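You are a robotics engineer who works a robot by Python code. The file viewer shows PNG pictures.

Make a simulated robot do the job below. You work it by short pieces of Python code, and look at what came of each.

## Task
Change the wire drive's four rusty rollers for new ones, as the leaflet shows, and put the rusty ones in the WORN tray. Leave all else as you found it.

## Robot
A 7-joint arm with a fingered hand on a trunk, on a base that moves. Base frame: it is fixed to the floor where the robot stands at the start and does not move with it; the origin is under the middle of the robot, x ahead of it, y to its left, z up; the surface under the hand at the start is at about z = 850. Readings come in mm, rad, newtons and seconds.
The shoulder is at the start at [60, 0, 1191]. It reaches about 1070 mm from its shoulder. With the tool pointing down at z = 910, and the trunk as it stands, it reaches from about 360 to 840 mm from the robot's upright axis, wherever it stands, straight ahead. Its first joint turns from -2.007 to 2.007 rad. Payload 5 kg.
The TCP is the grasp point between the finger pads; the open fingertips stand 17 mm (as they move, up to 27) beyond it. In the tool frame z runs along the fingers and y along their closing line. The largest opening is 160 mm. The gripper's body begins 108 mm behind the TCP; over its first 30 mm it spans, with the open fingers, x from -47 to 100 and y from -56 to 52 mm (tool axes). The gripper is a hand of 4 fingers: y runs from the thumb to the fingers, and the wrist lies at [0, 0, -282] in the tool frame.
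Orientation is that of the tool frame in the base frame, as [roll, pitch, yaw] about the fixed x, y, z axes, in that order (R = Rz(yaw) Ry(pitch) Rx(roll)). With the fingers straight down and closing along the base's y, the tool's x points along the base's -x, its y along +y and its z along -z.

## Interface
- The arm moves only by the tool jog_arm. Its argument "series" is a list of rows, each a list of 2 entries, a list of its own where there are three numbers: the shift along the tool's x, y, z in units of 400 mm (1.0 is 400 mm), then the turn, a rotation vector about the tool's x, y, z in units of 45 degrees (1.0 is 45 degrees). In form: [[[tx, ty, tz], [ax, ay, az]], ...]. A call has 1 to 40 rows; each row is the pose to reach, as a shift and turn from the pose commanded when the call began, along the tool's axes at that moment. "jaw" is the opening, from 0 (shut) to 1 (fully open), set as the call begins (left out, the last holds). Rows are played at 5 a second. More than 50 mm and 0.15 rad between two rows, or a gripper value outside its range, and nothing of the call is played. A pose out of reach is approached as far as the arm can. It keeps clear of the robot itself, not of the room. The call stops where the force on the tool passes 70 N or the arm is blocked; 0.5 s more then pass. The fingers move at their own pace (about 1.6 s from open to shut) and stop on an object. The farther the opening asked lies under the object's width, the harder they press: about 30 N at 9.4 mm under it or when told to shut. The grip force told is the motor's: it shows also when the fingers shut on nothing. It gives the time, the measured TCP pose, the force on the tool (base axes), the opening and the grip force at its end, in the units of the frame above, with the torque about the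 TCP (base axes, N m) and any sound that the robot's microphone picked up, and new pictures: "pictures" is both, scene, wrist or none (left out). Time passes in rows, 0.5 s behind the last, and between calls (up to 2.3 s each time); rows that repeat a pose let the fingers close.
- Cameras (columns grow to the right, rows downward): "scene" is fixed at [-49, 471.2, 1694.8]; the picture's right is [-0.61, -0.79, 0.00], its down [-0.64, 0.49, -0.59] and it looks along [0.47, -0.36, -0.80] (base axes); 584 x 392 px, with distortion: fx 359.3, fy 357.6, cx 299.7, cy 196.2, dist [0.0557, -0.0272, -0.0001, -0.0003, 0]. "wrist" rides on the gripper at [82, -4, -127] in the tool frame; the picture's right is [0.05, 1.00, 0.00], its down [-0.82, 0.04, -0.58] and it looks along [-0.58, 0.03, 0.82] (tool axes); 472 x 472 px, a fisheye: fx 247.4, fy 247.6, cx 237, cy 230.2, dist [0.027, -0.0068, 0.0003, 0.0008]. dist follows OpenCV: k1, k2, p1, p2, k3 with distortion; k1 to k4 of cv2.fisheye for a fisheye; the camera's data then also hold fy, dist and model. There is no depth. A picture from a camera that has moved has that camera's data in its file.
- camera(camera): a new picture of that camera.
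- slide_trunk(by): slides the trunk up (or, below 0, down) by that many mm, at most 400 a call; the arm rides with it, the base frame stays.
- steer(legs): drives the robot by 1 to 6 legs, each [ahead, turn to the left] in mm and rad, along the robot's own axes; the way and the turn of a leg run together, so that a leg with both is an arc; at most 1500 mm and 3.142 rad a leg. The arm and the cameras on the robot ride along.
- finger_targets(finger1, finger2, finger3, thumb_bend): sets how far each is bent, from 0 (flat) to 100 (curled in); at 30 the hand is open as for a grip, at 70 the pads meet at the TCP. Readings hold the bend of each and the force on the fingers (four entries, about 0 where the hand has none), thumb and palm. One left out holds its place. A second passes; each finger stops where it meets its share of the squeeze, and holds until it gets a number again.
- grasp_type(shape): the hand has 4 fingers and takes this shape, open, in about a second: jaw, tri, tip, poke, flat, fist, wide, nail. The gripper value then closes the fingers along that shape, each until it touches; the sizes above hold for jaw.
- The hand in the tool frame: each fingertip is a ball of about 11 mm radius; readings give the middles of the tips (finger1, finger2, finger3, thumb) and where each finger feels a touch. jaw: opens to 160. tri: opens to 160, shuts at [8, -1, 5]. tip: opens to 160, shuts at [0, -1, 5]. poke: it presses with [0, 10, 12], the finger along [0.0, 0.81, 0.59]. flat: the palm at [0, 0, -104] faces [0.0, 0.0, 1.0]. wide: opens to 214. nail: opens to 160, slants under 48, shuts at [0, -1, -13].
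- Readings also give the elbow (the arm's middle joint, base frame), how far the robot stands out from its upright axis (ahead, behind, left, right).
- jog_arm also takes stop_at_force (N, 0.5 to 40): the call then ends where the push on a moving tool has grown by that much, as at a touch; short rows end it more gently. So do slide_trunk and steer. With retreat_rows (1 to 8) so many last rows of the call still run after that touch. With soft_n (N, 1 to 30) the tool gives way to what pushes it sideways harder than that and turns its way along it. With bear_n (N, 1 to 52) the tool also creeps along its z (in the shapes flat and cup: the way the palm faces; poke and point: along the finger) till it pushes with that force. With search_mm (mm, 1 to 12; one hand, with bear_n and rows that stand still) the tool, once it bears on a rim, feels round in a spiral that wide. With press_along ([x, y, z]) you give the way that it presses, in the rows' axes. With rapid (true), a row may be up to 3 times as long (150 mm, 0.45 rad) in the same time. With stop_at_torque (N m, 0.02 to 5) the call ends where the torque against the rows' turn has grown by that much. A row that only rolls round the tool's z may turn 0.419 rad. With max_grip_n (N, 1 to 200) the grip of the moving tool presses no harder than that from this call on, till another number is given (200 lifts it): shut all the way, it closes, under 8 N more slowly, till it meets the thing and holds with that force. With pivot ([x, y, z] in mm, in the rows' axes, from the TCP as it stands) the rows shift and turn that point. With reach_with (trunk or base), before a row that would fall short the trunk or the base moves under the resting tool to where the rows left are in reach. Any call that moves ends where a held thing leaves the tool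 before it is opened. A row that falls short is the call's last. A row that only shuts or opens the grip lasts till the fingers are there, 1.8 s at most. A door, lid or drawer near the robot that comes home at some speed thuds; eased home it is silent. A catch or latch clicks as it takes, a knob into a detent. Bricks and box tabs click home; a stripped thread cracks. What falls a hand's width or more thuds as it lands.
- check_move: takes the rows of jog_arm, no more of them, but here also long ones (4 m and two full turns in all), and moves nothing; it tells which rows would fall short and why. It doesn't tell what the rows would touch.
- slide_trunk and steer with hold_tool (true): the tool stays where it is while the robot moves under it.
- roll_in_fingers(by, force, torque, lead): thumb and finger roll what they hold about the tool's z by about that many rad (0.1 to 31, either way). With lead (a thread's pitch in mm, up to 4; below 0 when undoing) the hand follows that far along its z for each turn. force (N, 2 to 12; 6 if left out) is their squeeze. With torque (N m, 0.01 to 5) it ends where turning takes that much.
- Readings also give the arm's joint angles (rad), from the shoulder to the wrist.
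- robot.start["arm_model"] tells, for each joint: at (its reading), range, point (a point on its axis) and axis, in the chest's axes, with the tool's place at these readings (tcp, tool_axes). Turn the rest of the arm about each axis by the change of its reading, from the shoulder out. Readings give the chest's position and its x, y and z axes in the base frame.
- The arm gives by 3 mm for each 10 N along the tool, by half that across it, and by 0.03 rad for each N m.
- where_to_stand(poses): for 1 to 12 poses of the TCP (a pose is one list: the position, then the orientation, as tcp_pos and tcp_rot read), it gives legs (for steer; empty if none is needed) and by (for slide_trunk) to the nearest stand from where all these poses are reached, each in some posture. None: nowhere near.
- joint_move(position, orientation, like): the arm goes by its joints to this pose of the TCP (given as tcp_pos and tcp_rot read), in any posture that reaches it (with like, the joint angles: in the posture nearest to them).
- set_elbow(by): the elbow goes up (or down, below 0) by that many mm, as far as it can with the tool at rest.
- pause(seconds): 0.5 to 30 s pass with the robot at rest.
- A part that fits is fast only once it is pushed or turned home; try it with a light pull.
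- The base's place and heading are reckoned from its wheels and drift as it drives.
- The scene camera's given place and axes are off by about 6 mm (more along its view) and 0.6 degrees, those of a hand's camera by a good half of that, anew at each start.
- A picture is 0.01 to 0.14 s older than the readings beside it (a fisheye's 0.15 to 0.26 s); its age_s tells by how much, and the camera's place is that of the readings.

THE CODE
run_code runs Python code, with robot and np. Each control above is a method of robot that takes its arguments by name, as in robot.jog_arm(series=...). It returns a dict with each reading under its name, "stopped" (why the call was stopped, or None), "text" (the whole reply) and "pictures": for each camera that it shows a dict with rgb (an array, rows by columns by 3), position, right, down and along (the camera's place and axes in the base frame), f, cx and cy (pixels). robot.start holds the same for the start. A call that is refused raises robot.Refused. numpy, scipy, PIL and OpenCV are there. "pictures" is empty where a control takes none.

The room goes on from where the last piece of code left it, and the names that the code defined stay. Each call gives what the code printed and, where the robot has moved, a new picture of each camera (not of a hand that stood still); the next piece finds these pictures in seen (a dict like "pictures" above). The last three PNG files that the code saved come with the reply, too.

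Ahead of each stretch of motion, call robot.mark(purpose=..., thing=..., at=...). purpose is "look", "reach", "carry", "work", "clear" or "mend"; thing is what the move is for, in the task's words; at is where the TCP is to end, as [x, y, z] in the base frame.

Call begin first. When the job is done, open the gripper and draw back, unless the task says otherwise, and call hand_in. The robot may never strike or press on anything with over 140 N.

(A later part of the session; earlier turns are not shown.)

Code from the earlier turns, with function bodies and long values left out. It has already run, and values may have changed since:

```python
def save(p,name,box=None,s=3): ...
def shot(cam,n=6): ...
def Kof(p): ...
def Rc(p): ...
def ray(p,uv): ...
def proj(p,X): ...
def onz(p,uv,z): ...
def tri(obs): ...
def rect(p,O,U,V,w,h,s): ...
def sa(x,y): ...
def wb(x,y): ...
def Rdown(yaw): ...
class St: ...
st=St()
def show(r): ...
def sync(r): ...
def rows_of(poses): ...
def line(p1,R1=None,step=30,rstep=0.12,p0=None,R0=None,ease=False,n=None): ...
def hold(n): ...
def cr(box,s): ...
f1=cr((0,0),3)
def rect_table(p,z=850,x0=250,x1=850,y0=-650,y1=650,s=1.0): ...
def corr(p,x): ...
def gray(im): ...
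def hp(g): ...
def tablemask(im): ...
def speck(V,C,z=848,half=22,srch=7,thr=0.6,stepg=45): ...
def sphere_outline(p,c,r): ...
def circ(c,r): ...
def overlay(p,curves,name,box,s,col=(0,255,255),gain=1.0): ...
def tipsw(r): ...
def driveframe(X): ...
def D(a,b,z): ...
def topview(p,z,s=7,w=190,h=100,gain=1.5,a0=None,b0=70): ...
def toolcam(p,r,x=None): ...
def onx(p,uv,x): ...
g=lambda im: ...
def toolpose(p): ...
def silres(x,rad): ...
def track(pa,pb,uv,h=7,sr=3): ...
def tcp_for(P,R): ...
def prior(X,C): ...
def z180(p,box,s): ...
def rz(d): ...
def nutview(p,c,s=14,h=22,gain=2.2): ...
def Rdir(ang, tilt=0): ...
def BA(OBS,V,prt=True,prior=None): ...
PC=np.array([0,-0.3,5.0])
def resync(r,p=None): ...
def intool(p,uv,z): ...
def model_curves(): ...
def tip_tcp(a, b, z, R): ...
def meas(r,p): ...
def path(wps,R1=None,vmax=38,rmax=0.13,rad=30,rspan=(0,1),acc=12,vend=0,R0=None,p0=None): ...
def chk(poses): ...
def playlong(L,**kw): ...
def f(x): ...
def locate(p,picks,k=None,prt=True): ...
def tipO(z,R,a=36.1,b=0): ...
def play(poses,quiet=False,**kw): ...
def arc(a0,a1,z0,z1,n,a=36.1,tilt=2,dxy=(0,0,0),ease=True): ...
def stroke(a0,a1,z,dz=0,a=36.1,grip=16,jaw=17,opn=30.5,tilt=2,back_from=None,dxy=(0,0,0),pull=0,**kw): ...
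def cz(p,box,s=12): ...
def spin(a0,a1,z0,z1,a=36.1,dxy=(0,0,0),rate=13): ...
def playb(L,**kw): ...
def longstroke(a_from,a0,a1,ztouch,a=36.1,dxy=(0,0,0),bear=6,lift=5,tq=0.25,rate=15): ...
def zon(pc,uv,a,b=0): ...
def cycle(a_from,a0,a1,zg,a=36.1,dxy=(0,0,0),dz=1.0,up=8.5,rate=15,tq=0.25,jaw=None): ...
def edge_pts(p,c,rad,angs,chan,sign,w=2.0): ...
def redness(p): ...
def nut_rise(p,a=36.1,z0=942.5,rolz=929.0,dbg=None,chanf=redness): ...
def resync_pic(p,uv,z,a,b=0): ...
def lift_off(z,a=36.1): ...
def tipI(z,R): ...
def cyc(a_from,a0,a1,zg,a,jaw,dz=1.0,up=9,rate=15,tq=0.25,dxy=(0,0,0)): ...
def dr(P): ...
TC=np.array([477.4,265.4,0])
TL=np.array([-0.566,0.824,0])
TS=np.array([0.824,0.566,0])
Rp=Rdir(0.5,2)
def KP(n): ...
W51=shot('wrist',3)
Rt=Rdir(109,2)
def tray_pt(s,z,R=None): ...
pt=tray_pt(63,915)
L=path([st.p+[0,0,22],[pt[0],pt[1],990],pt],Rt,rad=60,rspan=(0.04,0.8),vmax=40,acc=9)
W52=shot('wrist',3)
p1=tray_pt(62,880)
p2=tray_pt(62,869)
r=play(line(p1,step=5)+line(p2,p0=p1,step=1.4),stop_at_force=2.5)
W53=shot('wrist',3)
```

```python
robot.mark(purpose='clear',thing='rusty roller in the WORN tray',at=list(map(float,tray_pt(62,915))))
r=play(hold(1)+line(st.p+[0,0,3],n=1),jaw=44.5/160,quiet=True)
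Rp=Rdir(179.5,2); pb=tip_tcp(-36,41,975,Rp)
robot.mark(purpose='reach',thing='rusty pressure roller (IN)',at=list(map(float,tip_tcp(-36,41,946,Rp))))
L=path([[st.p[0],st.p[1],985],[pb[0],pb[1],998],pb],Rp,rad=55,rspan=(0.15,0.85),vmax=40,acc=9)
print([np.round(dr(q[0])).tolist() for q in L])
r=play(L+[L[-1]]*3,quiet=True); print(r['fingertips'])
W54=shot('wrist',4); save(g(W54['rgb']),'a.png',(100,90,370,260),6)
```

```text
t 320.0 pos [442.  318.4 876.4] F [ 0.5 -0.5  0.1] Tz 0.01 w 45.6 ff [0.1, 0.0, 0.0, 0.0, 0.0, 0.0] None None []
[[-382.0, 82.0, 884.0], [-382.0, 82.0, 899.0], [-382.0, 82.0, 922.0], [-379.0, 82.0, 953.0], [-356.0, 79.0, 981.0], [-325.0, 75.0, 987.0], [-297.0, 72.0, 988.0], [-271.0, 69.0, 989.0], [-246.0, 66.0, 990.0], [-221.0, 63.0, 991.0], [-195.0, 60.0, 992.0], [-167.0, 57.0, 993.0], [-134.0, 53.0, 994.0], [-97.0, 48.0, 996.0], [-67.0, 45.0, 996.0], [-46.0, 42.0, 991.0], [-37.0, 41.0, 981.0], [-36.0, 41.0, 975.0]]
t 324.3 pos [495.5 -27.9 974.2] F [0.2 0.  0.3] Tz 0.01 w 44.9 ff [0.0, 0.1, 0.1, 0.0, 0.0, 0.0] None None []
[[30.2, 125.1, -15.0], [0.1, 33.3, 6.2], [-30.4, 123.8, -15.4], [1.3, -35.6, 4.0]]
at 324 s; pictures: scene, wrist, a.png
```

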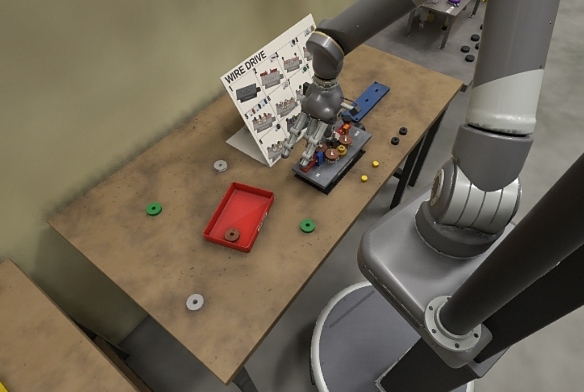

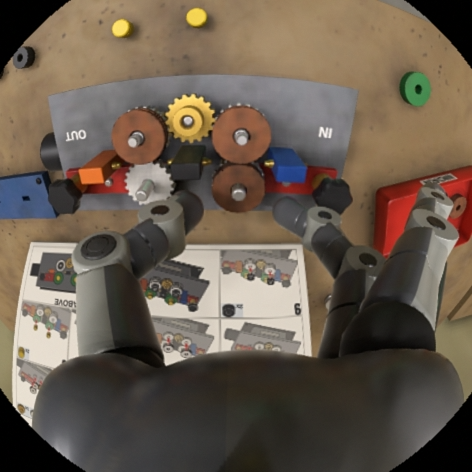

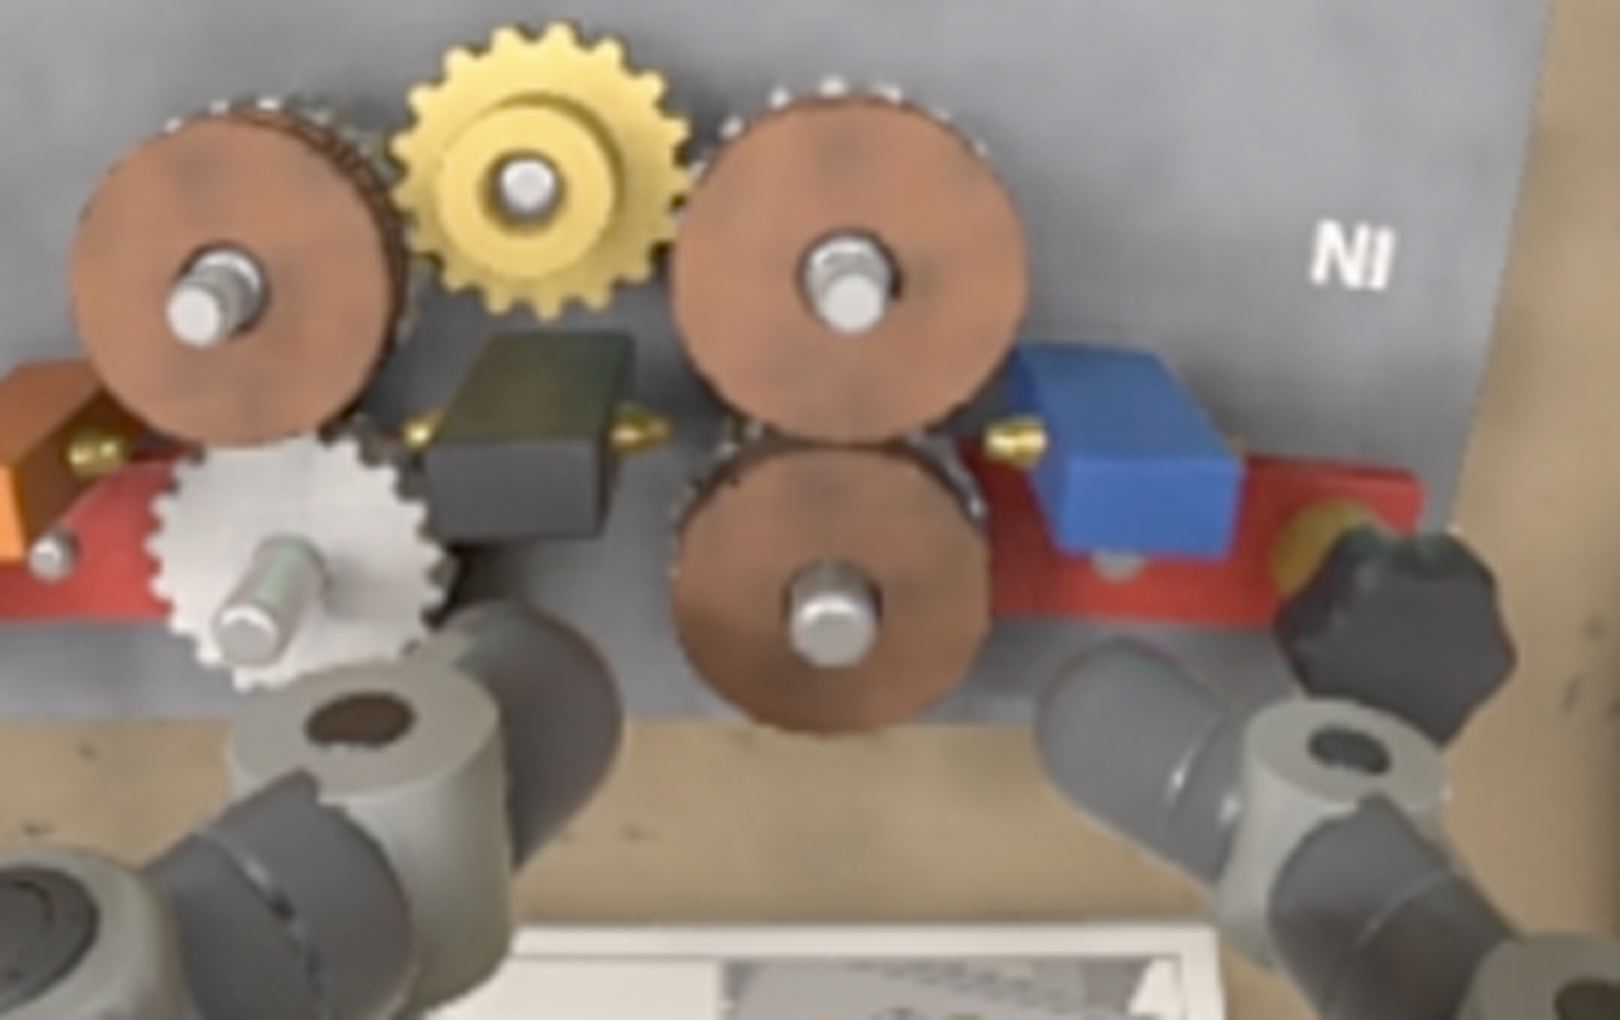

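```python
k=cr((100,90),6)
T,R,pc=locate(W54,{'pinI':(831,628),'pinO':(246,632),'shO':(195,314),'shI':(850,302),'hub':(526,190),'IN':(1352,256),(-80,26.3,954):(1228,556)},k)
st.p=T.copy()
p1=tip_tcp(-36,41.2,955,Rp); p2=tip_tcp(-36,41.2,947.5,Rp)
r=play(line(p1,step=5)+line(p2,p0=p1,step=1.5)+[(p2,Rp)],stop_at_force=3,quiet=True)
W55=shot('wrist',3); save(g(W55['rgb']),'b.png',(120,130,360,290),5)
assert r['tcp_pos'][2]<950
robot.mark(purpose='work',thing='rusty pressure roller (IN)',at=list(map(float,tip_tcp(-36,41,975,Rp))))
pz=np.r_[st.p[:2],946]
r=play(line(pz,n=3)+[(pz,st.R)]*2,jaw=30/160,max_grip_n=16,quiet=True)
r=play(line(st.p+[0,0,28],step=3),stop_at_force=16,quiet=True)
W56=shot('wrist',3); save(g(W56['rgb']),'a.png',(120,130,360,290),5)
```

```text
res [[0.6, 0.9], [0.2, 0.1], [0.1, -0.4], [0.1, -0.4], [-0.5, 0.0], [0.1, -0.2], [-0.6, -0.1]] 
tool [495.48 -29.24 974.06] drive uv [-34.73  41.9 ] pic [496.77 -29.01 972.68] true-cmd [ 1.24 -1.11 -0.94] rpy [ 1.97  0.01 15.1 ]
t 326.9 pos [493.6 -26.4 948.9] F [ 0.9 -1.1  0.7] Tz 0.03 w 44.9 ff [0.0, 0.6, 0.0, 0.0, 0.0, 0.0] [None, [-0.1, 55.4, -1.6], None, None] stopped in row 10: the force on the tool changed by as much as was asked; the commanded pose now lies on the row's line, as far along as the tool got []
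t 329.0 pos [495.  -26.8 946.8] F [ 0.3 -0.5  3.8] Tz -0.02 w 36.0 ff [0.1, 13.7, 0.0, 0.0, 15.5, 0.0] [None, [1.6, 18.6, 6.3], None, [-0.1, -20.8, 4.5]] None []
t 331.4 pos [493.4 -28.2 968.7] F [ 0.2 -3.4  2. ] Tz -0.01 w 26.5 ff [0.0, 0.0, 0.1, 0.0, 3.9, 0.0] [None, None, None, [-1.4, -16.0, 8.0]] stopped in row 10: the held thing left the tool; the commanded pose is now the measured one []
at 331 s; pictures: scene, wrist, b.png, a.png
```

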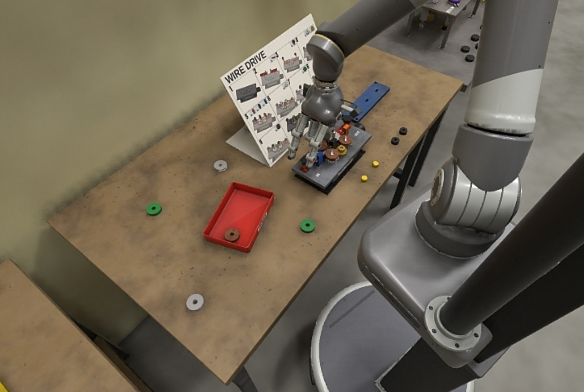

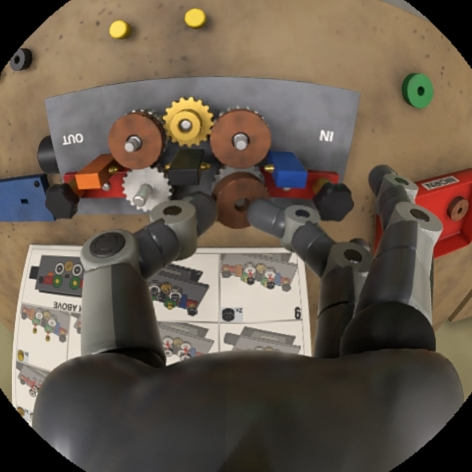

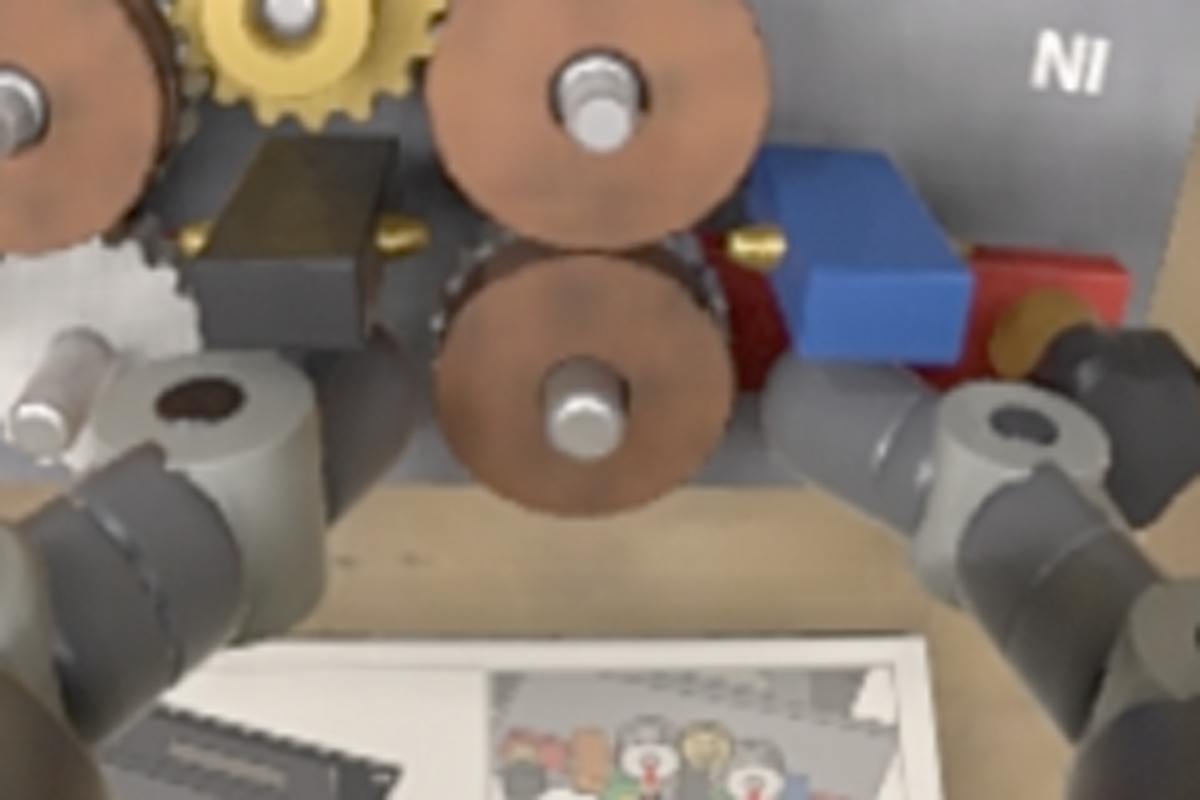

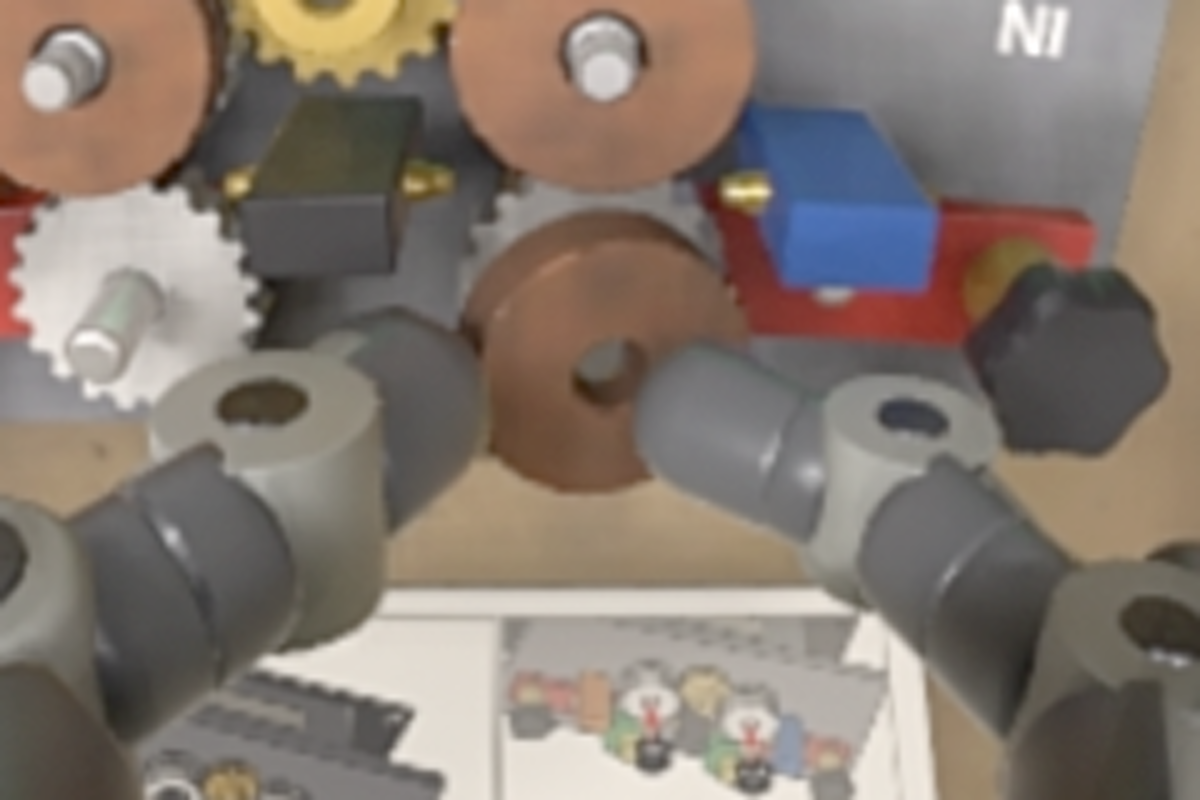

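```python
r=robot.pause(seconds=0.6); show(r); print(r['fingertips'])
W57=shot('wrist',8); S57=shot('scene',8)
save(g(W57['rgb']),'a.png',(190,150,300,250),12); save(g(S57['rgb']),'b.png',(295,125,350,185),16)
```

```text
t 332.0 pos [492.9 -27.6 968.7] rpy [ 1.98  0.11 14.93] F [ 0.2 -0.9  0.4] T [ 0.02 -0.02  0.  ] w 30.0 gf 0.0 ff [0.0, 0.0, 0.1, 0.0, 0.8, 0.1] stop None
   | mean force: [0.5, -1.87, 1.1]
   | touch: [-, -, -, [-0.9, -18.9, 10.2]]
[[29.6, 120.5, -11.9], [-0.6, 25.1, 5.1], [-29.6, 124.4, -13.8], [-0.4, -28.7, 4.3]]
at 332 s; pictures: scene, wrist, a.png, b.png
```

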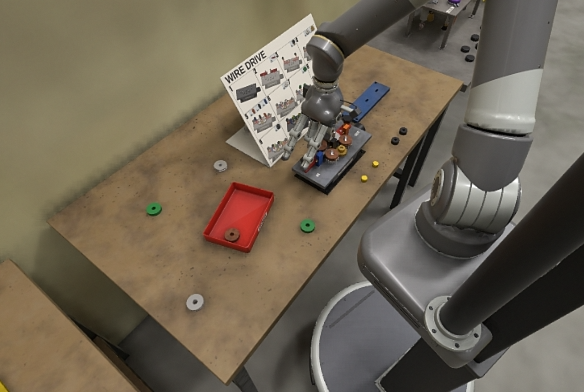

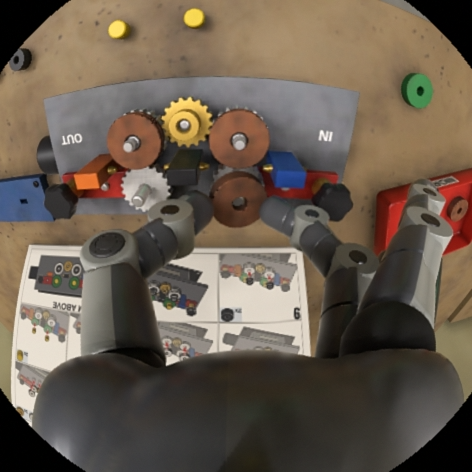

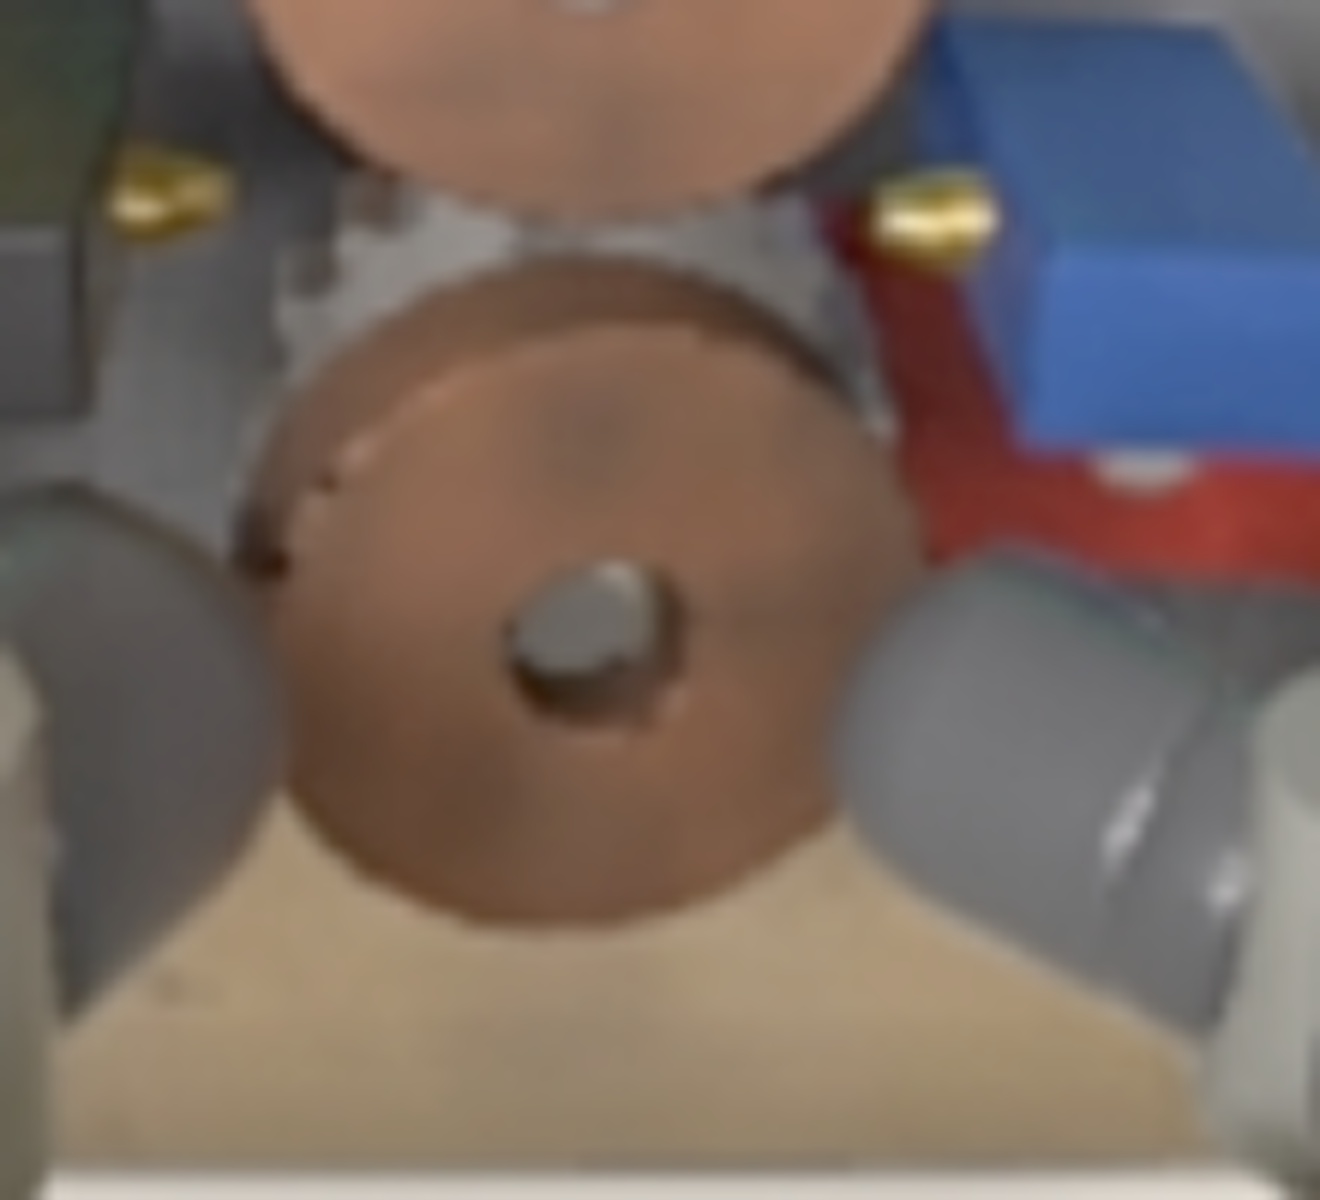

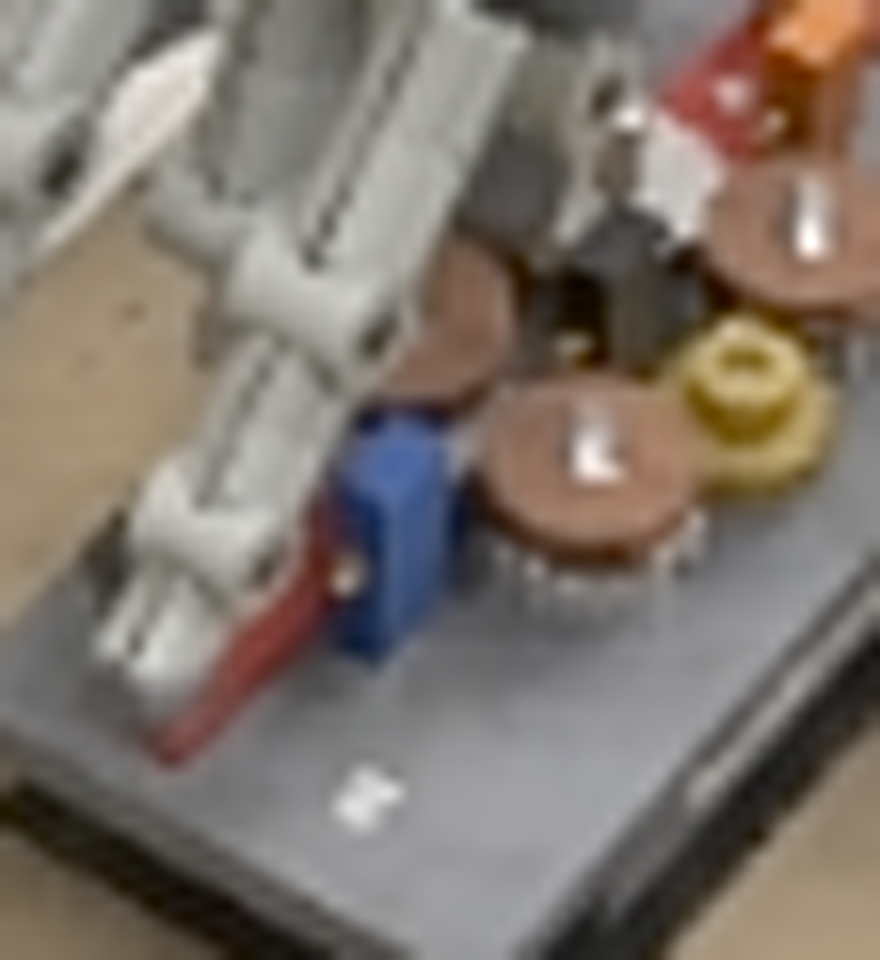

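```python
robot.mark(purpose='mend',thing='rusty pressure roller (IN)',at=list(map(float,tip_tcp(-36,41,947,Rp))))
sync(st.last)
r=play(hold(3),jaw=44.5/160,quiet=True)
W58=shot('wrist',5); save(g(W58['rgb']),'a.png',(100,90,370,260),6)
```

```text
t 333.1 pos [492.9 -27.6 968.6] F [ 0.   0.5 -0.4] Tz 0.06 w 43.9 ff [0.0, 0.1, 0.0, 0.1, 0.1, 0.0] None None []
at 333 s; pictures: scene, wrist, a.png
```

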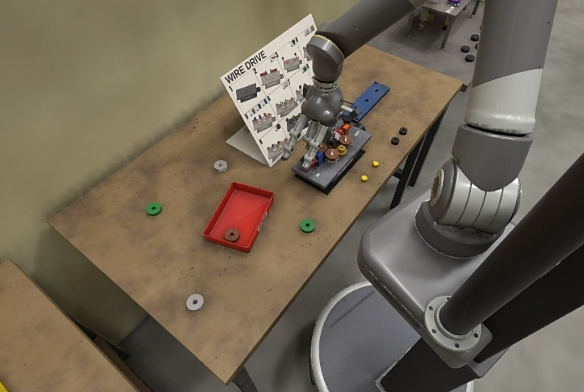

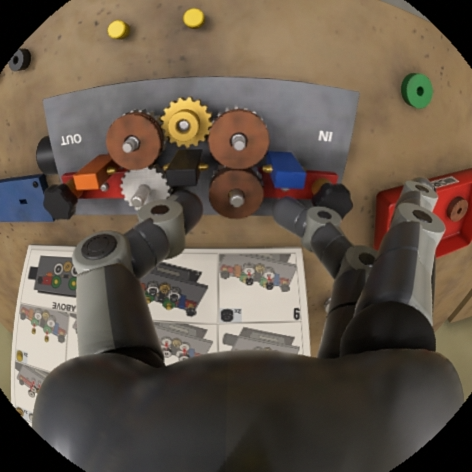

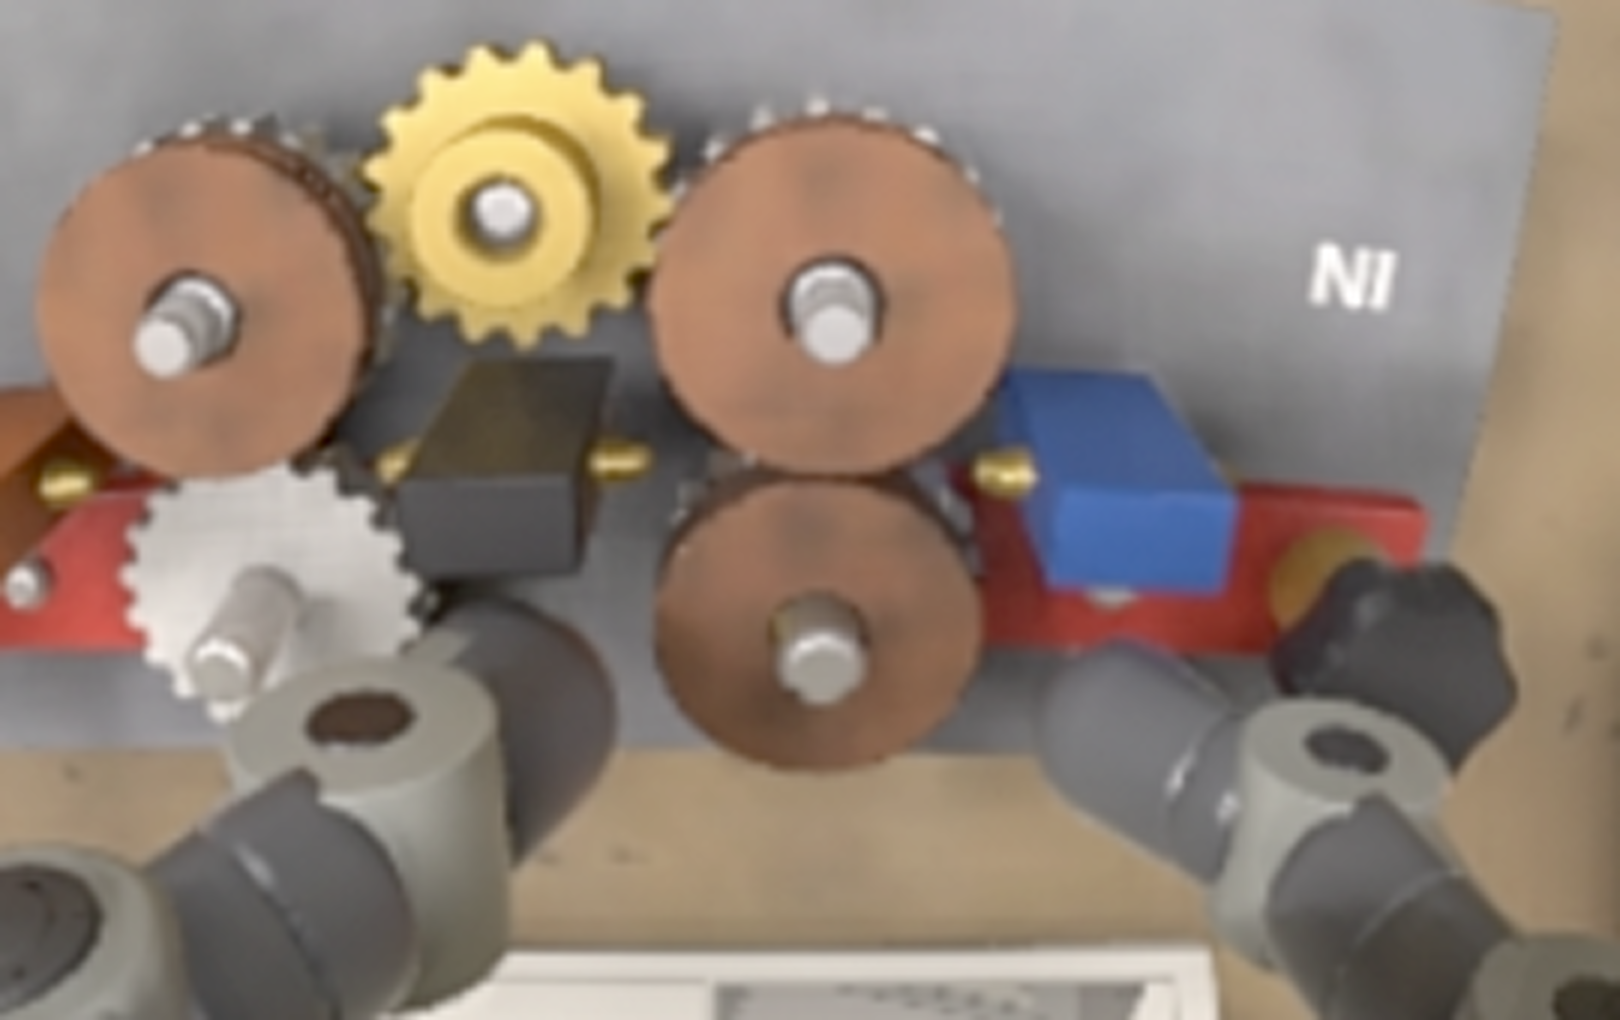

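```python
import inspect
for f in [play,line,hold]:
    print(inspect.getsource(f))
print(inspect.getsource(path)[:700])
print(PC, st.last['text'])
W=shot('wrist',8); S=shot('scene',6)
save(g(W['rgb']),'w.png',None,2); save(g(W['rgb']),'w2.png',(100,90,380,290),5); save(S,'s.png',None,2)
```

```text
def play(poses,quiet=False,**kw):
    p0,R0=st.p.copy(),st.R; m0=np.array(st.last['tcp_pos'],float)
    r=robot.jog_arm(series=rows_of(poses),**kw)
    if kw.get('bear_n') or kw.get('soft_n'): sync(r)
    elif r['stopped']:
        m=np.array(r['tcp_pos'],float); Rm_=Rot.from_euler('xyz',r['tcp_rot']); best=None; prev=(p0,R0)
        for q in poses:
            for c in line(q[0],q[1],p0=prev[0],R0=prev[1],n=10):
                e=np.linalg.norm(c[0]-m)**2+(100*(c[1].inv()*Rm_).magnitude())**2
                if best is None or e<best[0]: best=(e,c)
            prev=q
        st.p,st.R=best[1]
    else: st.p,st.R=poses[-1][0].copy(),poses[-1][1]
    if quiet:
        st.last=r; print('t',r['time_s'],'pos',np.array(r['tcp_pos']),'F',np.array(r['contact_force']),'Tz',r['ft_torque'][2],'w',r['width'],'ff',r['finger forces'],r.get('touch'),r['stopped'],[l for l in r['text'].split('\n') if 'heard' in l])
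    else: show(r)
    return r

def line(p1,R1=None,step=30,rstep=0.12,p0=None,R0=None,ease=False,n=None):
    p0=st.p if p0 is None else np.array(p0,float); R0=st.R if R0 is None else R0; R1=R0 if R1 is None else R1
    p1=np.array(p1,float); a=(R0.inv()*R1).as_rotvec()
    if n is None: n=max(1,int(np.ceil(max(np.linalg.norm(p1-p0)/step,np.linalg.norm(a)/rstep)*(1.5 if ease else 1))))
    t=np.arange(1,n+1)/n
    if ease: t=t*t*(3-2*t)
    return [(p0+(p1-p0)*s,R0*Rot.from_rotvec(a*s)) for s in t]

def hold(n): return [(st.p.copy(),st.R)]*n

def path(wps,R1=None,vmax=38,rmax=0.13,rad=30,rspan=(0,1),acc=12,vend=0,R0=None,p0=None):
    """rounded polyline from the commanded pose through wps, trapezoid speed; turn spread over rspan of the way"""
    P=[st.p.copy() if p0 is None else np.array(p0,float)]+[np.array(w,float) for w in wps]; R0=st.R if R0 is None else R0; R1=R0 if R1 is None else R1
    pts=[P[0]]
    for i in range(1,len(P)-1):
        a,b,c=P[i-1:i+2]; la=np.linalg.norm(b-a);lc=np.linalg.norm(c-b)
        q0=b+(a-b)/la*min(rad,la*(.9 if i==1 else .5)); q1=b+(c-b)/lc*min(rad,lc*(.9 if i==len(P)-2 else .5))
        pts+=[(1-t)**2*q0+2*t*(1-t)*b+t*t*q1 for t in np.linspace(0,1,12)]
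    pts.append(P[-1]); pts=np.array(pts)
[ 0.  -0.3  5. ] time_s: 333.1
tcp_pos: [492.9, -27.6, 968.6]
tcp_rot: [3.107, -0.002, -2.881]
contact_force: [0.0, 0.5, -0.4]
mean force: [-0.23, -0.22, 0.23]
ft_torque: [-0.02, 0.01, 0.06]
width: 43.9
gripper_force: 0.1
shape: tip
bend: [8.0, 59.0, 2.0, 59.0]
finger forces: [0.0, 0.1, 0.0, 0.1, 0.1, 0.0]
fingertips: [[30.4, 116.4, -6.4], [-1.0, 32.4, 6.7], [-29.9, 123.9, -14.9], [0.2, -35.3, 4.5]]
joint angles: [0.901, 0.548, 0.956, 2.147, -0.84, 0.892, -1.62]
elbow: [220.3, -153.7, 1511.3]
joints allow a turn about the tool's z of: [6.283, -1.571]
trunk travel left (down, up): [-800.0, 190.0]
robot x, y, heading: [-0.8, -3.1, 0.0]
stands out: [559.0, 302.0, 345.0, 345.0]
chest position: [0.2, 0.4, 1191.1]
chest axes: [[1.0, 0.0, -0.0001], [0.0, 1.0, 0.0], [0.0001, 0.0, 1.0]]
at 333 s; pictures: w.png, w2.png, s.png
```

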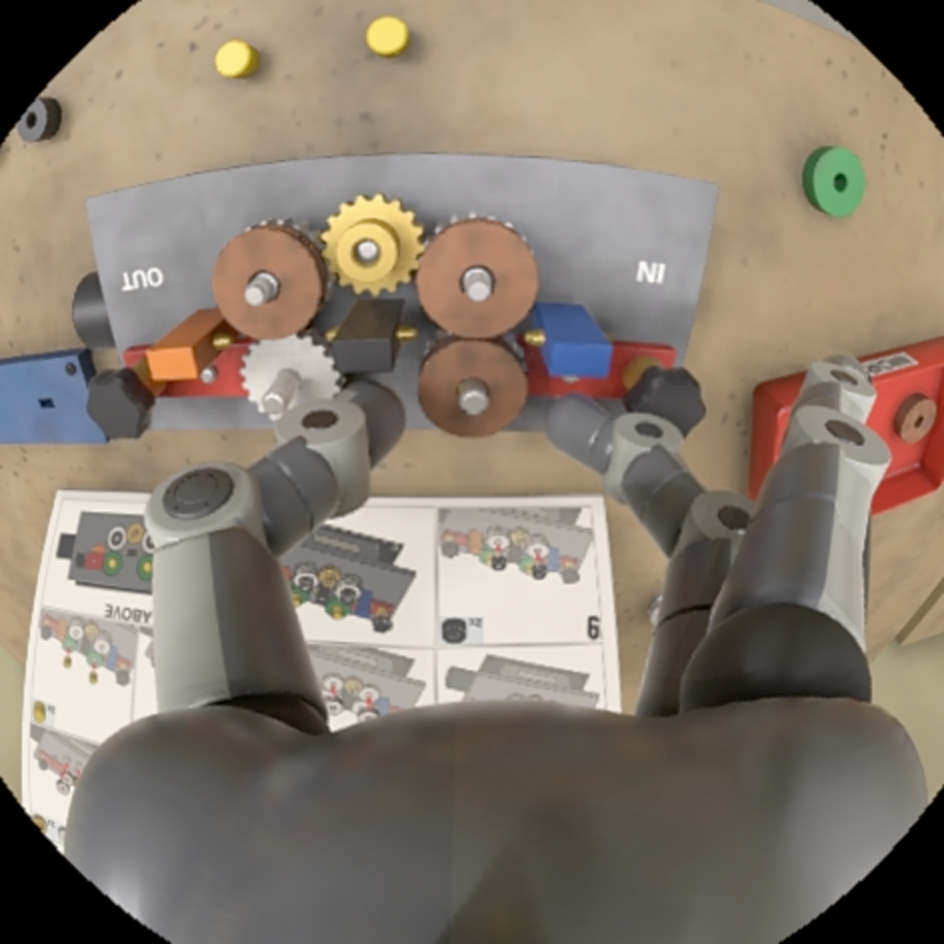

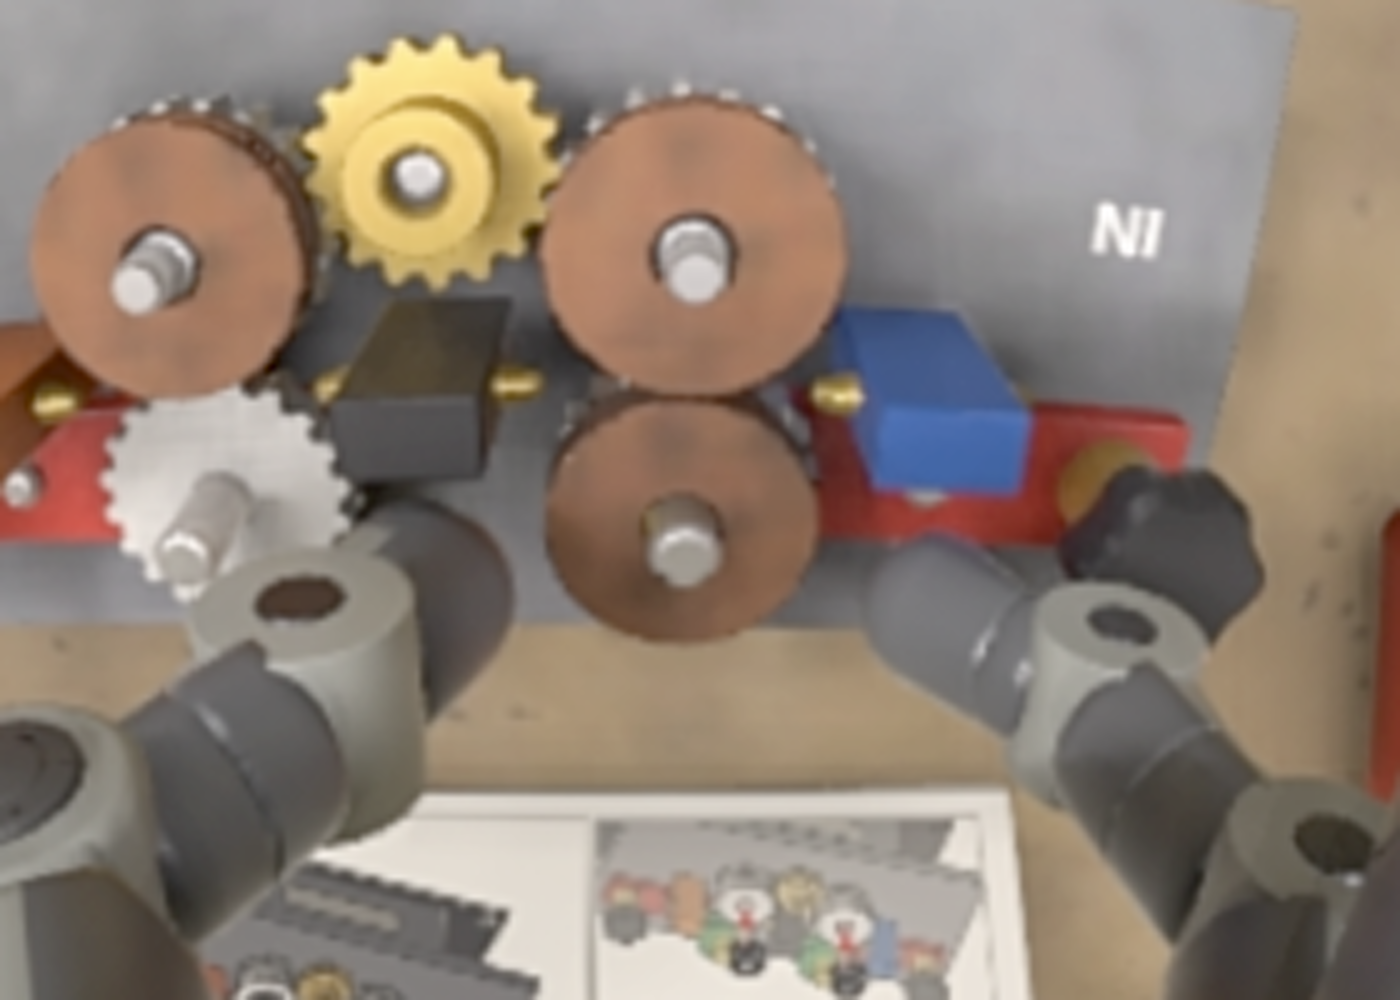

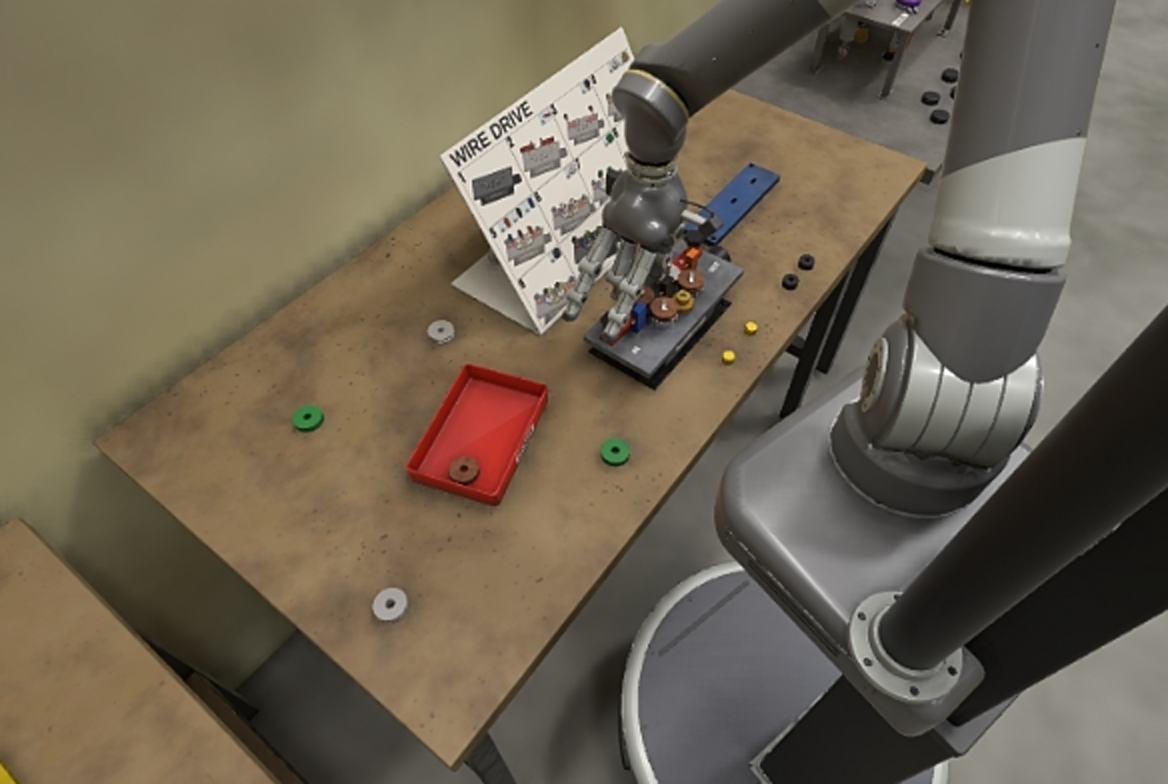

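```python
k=cr((100,90),5)
T,R,pc=locate(W,{'pinI':(685,556),'pinO':(184,560),'shO':(138,289),'shI':(695,276),'hub':(418,177),'IN':(1127,230),(-80,26.3,954):(1020,493)},k)
print('pinI',KP('pinI'), 'in tool', R.inv().apply(KP('pinI')-T))
print('target', tip_tcp(-36,40.8,946,Rp), (Rp*Rdown(0).inv()).as_euler('xyz',degrees=True))
im=overlay(pc,model_curves(),'ov.png',(100,90,380,290),5,gain=1.5)
```

```text
res [[0.0, 0.5], [0.3, -0.3], [-0.2, -0.4], [0.4, -0.2], [-0.4, 0.8], [0.3, -0.1], [-0.3, -0.2]] 
tool [493.44 -28.18 967.99] drive uv [-36.3   40.21] pic [493.08 -28.15 968.19] true-cmd [ 0.54 -0.58 -0.71] rpy [ 2.02  0.09 14.98]
pinI [494.09 -28.31 948.5 ] in tool [-0.62 -0.98 19.47]
target [494.05 -28.19 946.  ] [ 2.    0.   14.97]
at 333 s; pictures: ov.png
```

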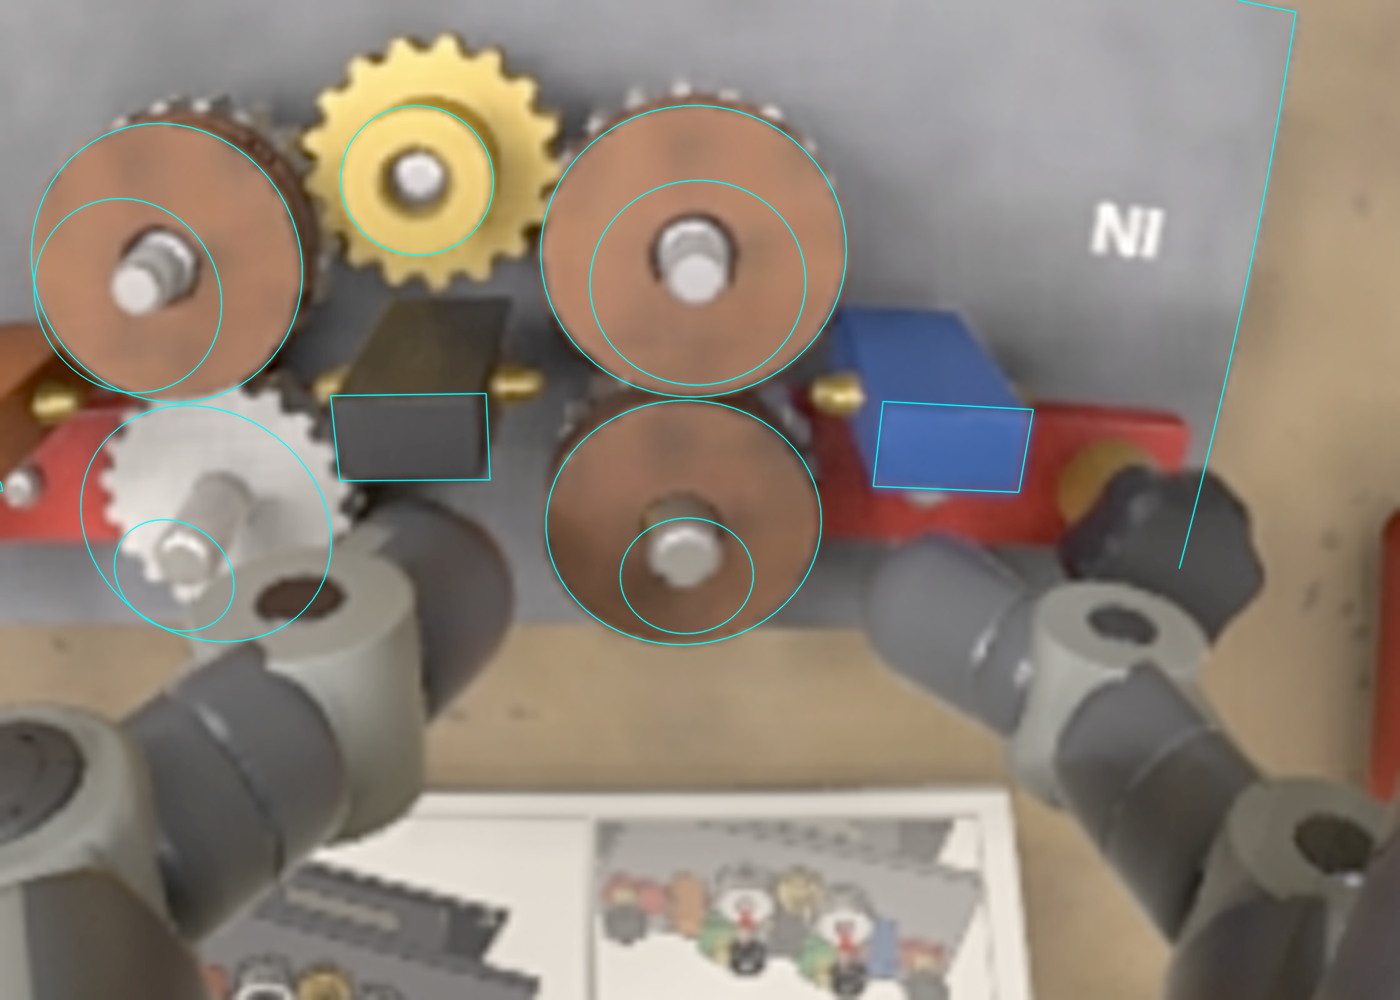

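```python
st.p=T.copy()
tg=tip_tcp(-36,40.7,946,Rp)
robot.mark(purpose='mend',thing='rusty IN pressure roller',at=tg.round(1).tolist())
r=play(line(tg+[0,0,4],n=5,ease=True),quiet=True)
r=play(hold(1)+line(tg,n=3)+[(tg,Rp)]*4,jaw=30/160,max_grip_n=16)
W=shot('wrist',6); save(g(W['rgb']),'w2.png',(137,120,337,280),6)
```

```text
t 334.6 pos [493.  -26.  949.5] F [-0.8  0.1  0.6] Tz -0.02 w 43.9 ff [0.0, 0.0, 0.1, 0.1, 0.0, 0.0] None None []
t 336.7 pos [493.8 -27.  949.5] rpy [ 2.1   0.   14.93] F [ 0.  -0.4  9.1] T [0.05 0.01 0.  ] w 35.2 gf 16.4 ff [0.1, 15.6, 0.0, 0.0, 15.3, 0.1] stop None
   | mean force: [-1.06, -0.21, 8.54]
   | touch: [-, [1.0, 18.9, 9.4], -, [-1.2, -20.6, 7.0]]
   | joints allow a turn about the tool's z of: [6.283, -1.571]
at 337 s; pictures: scene, wrist, w2.png
```

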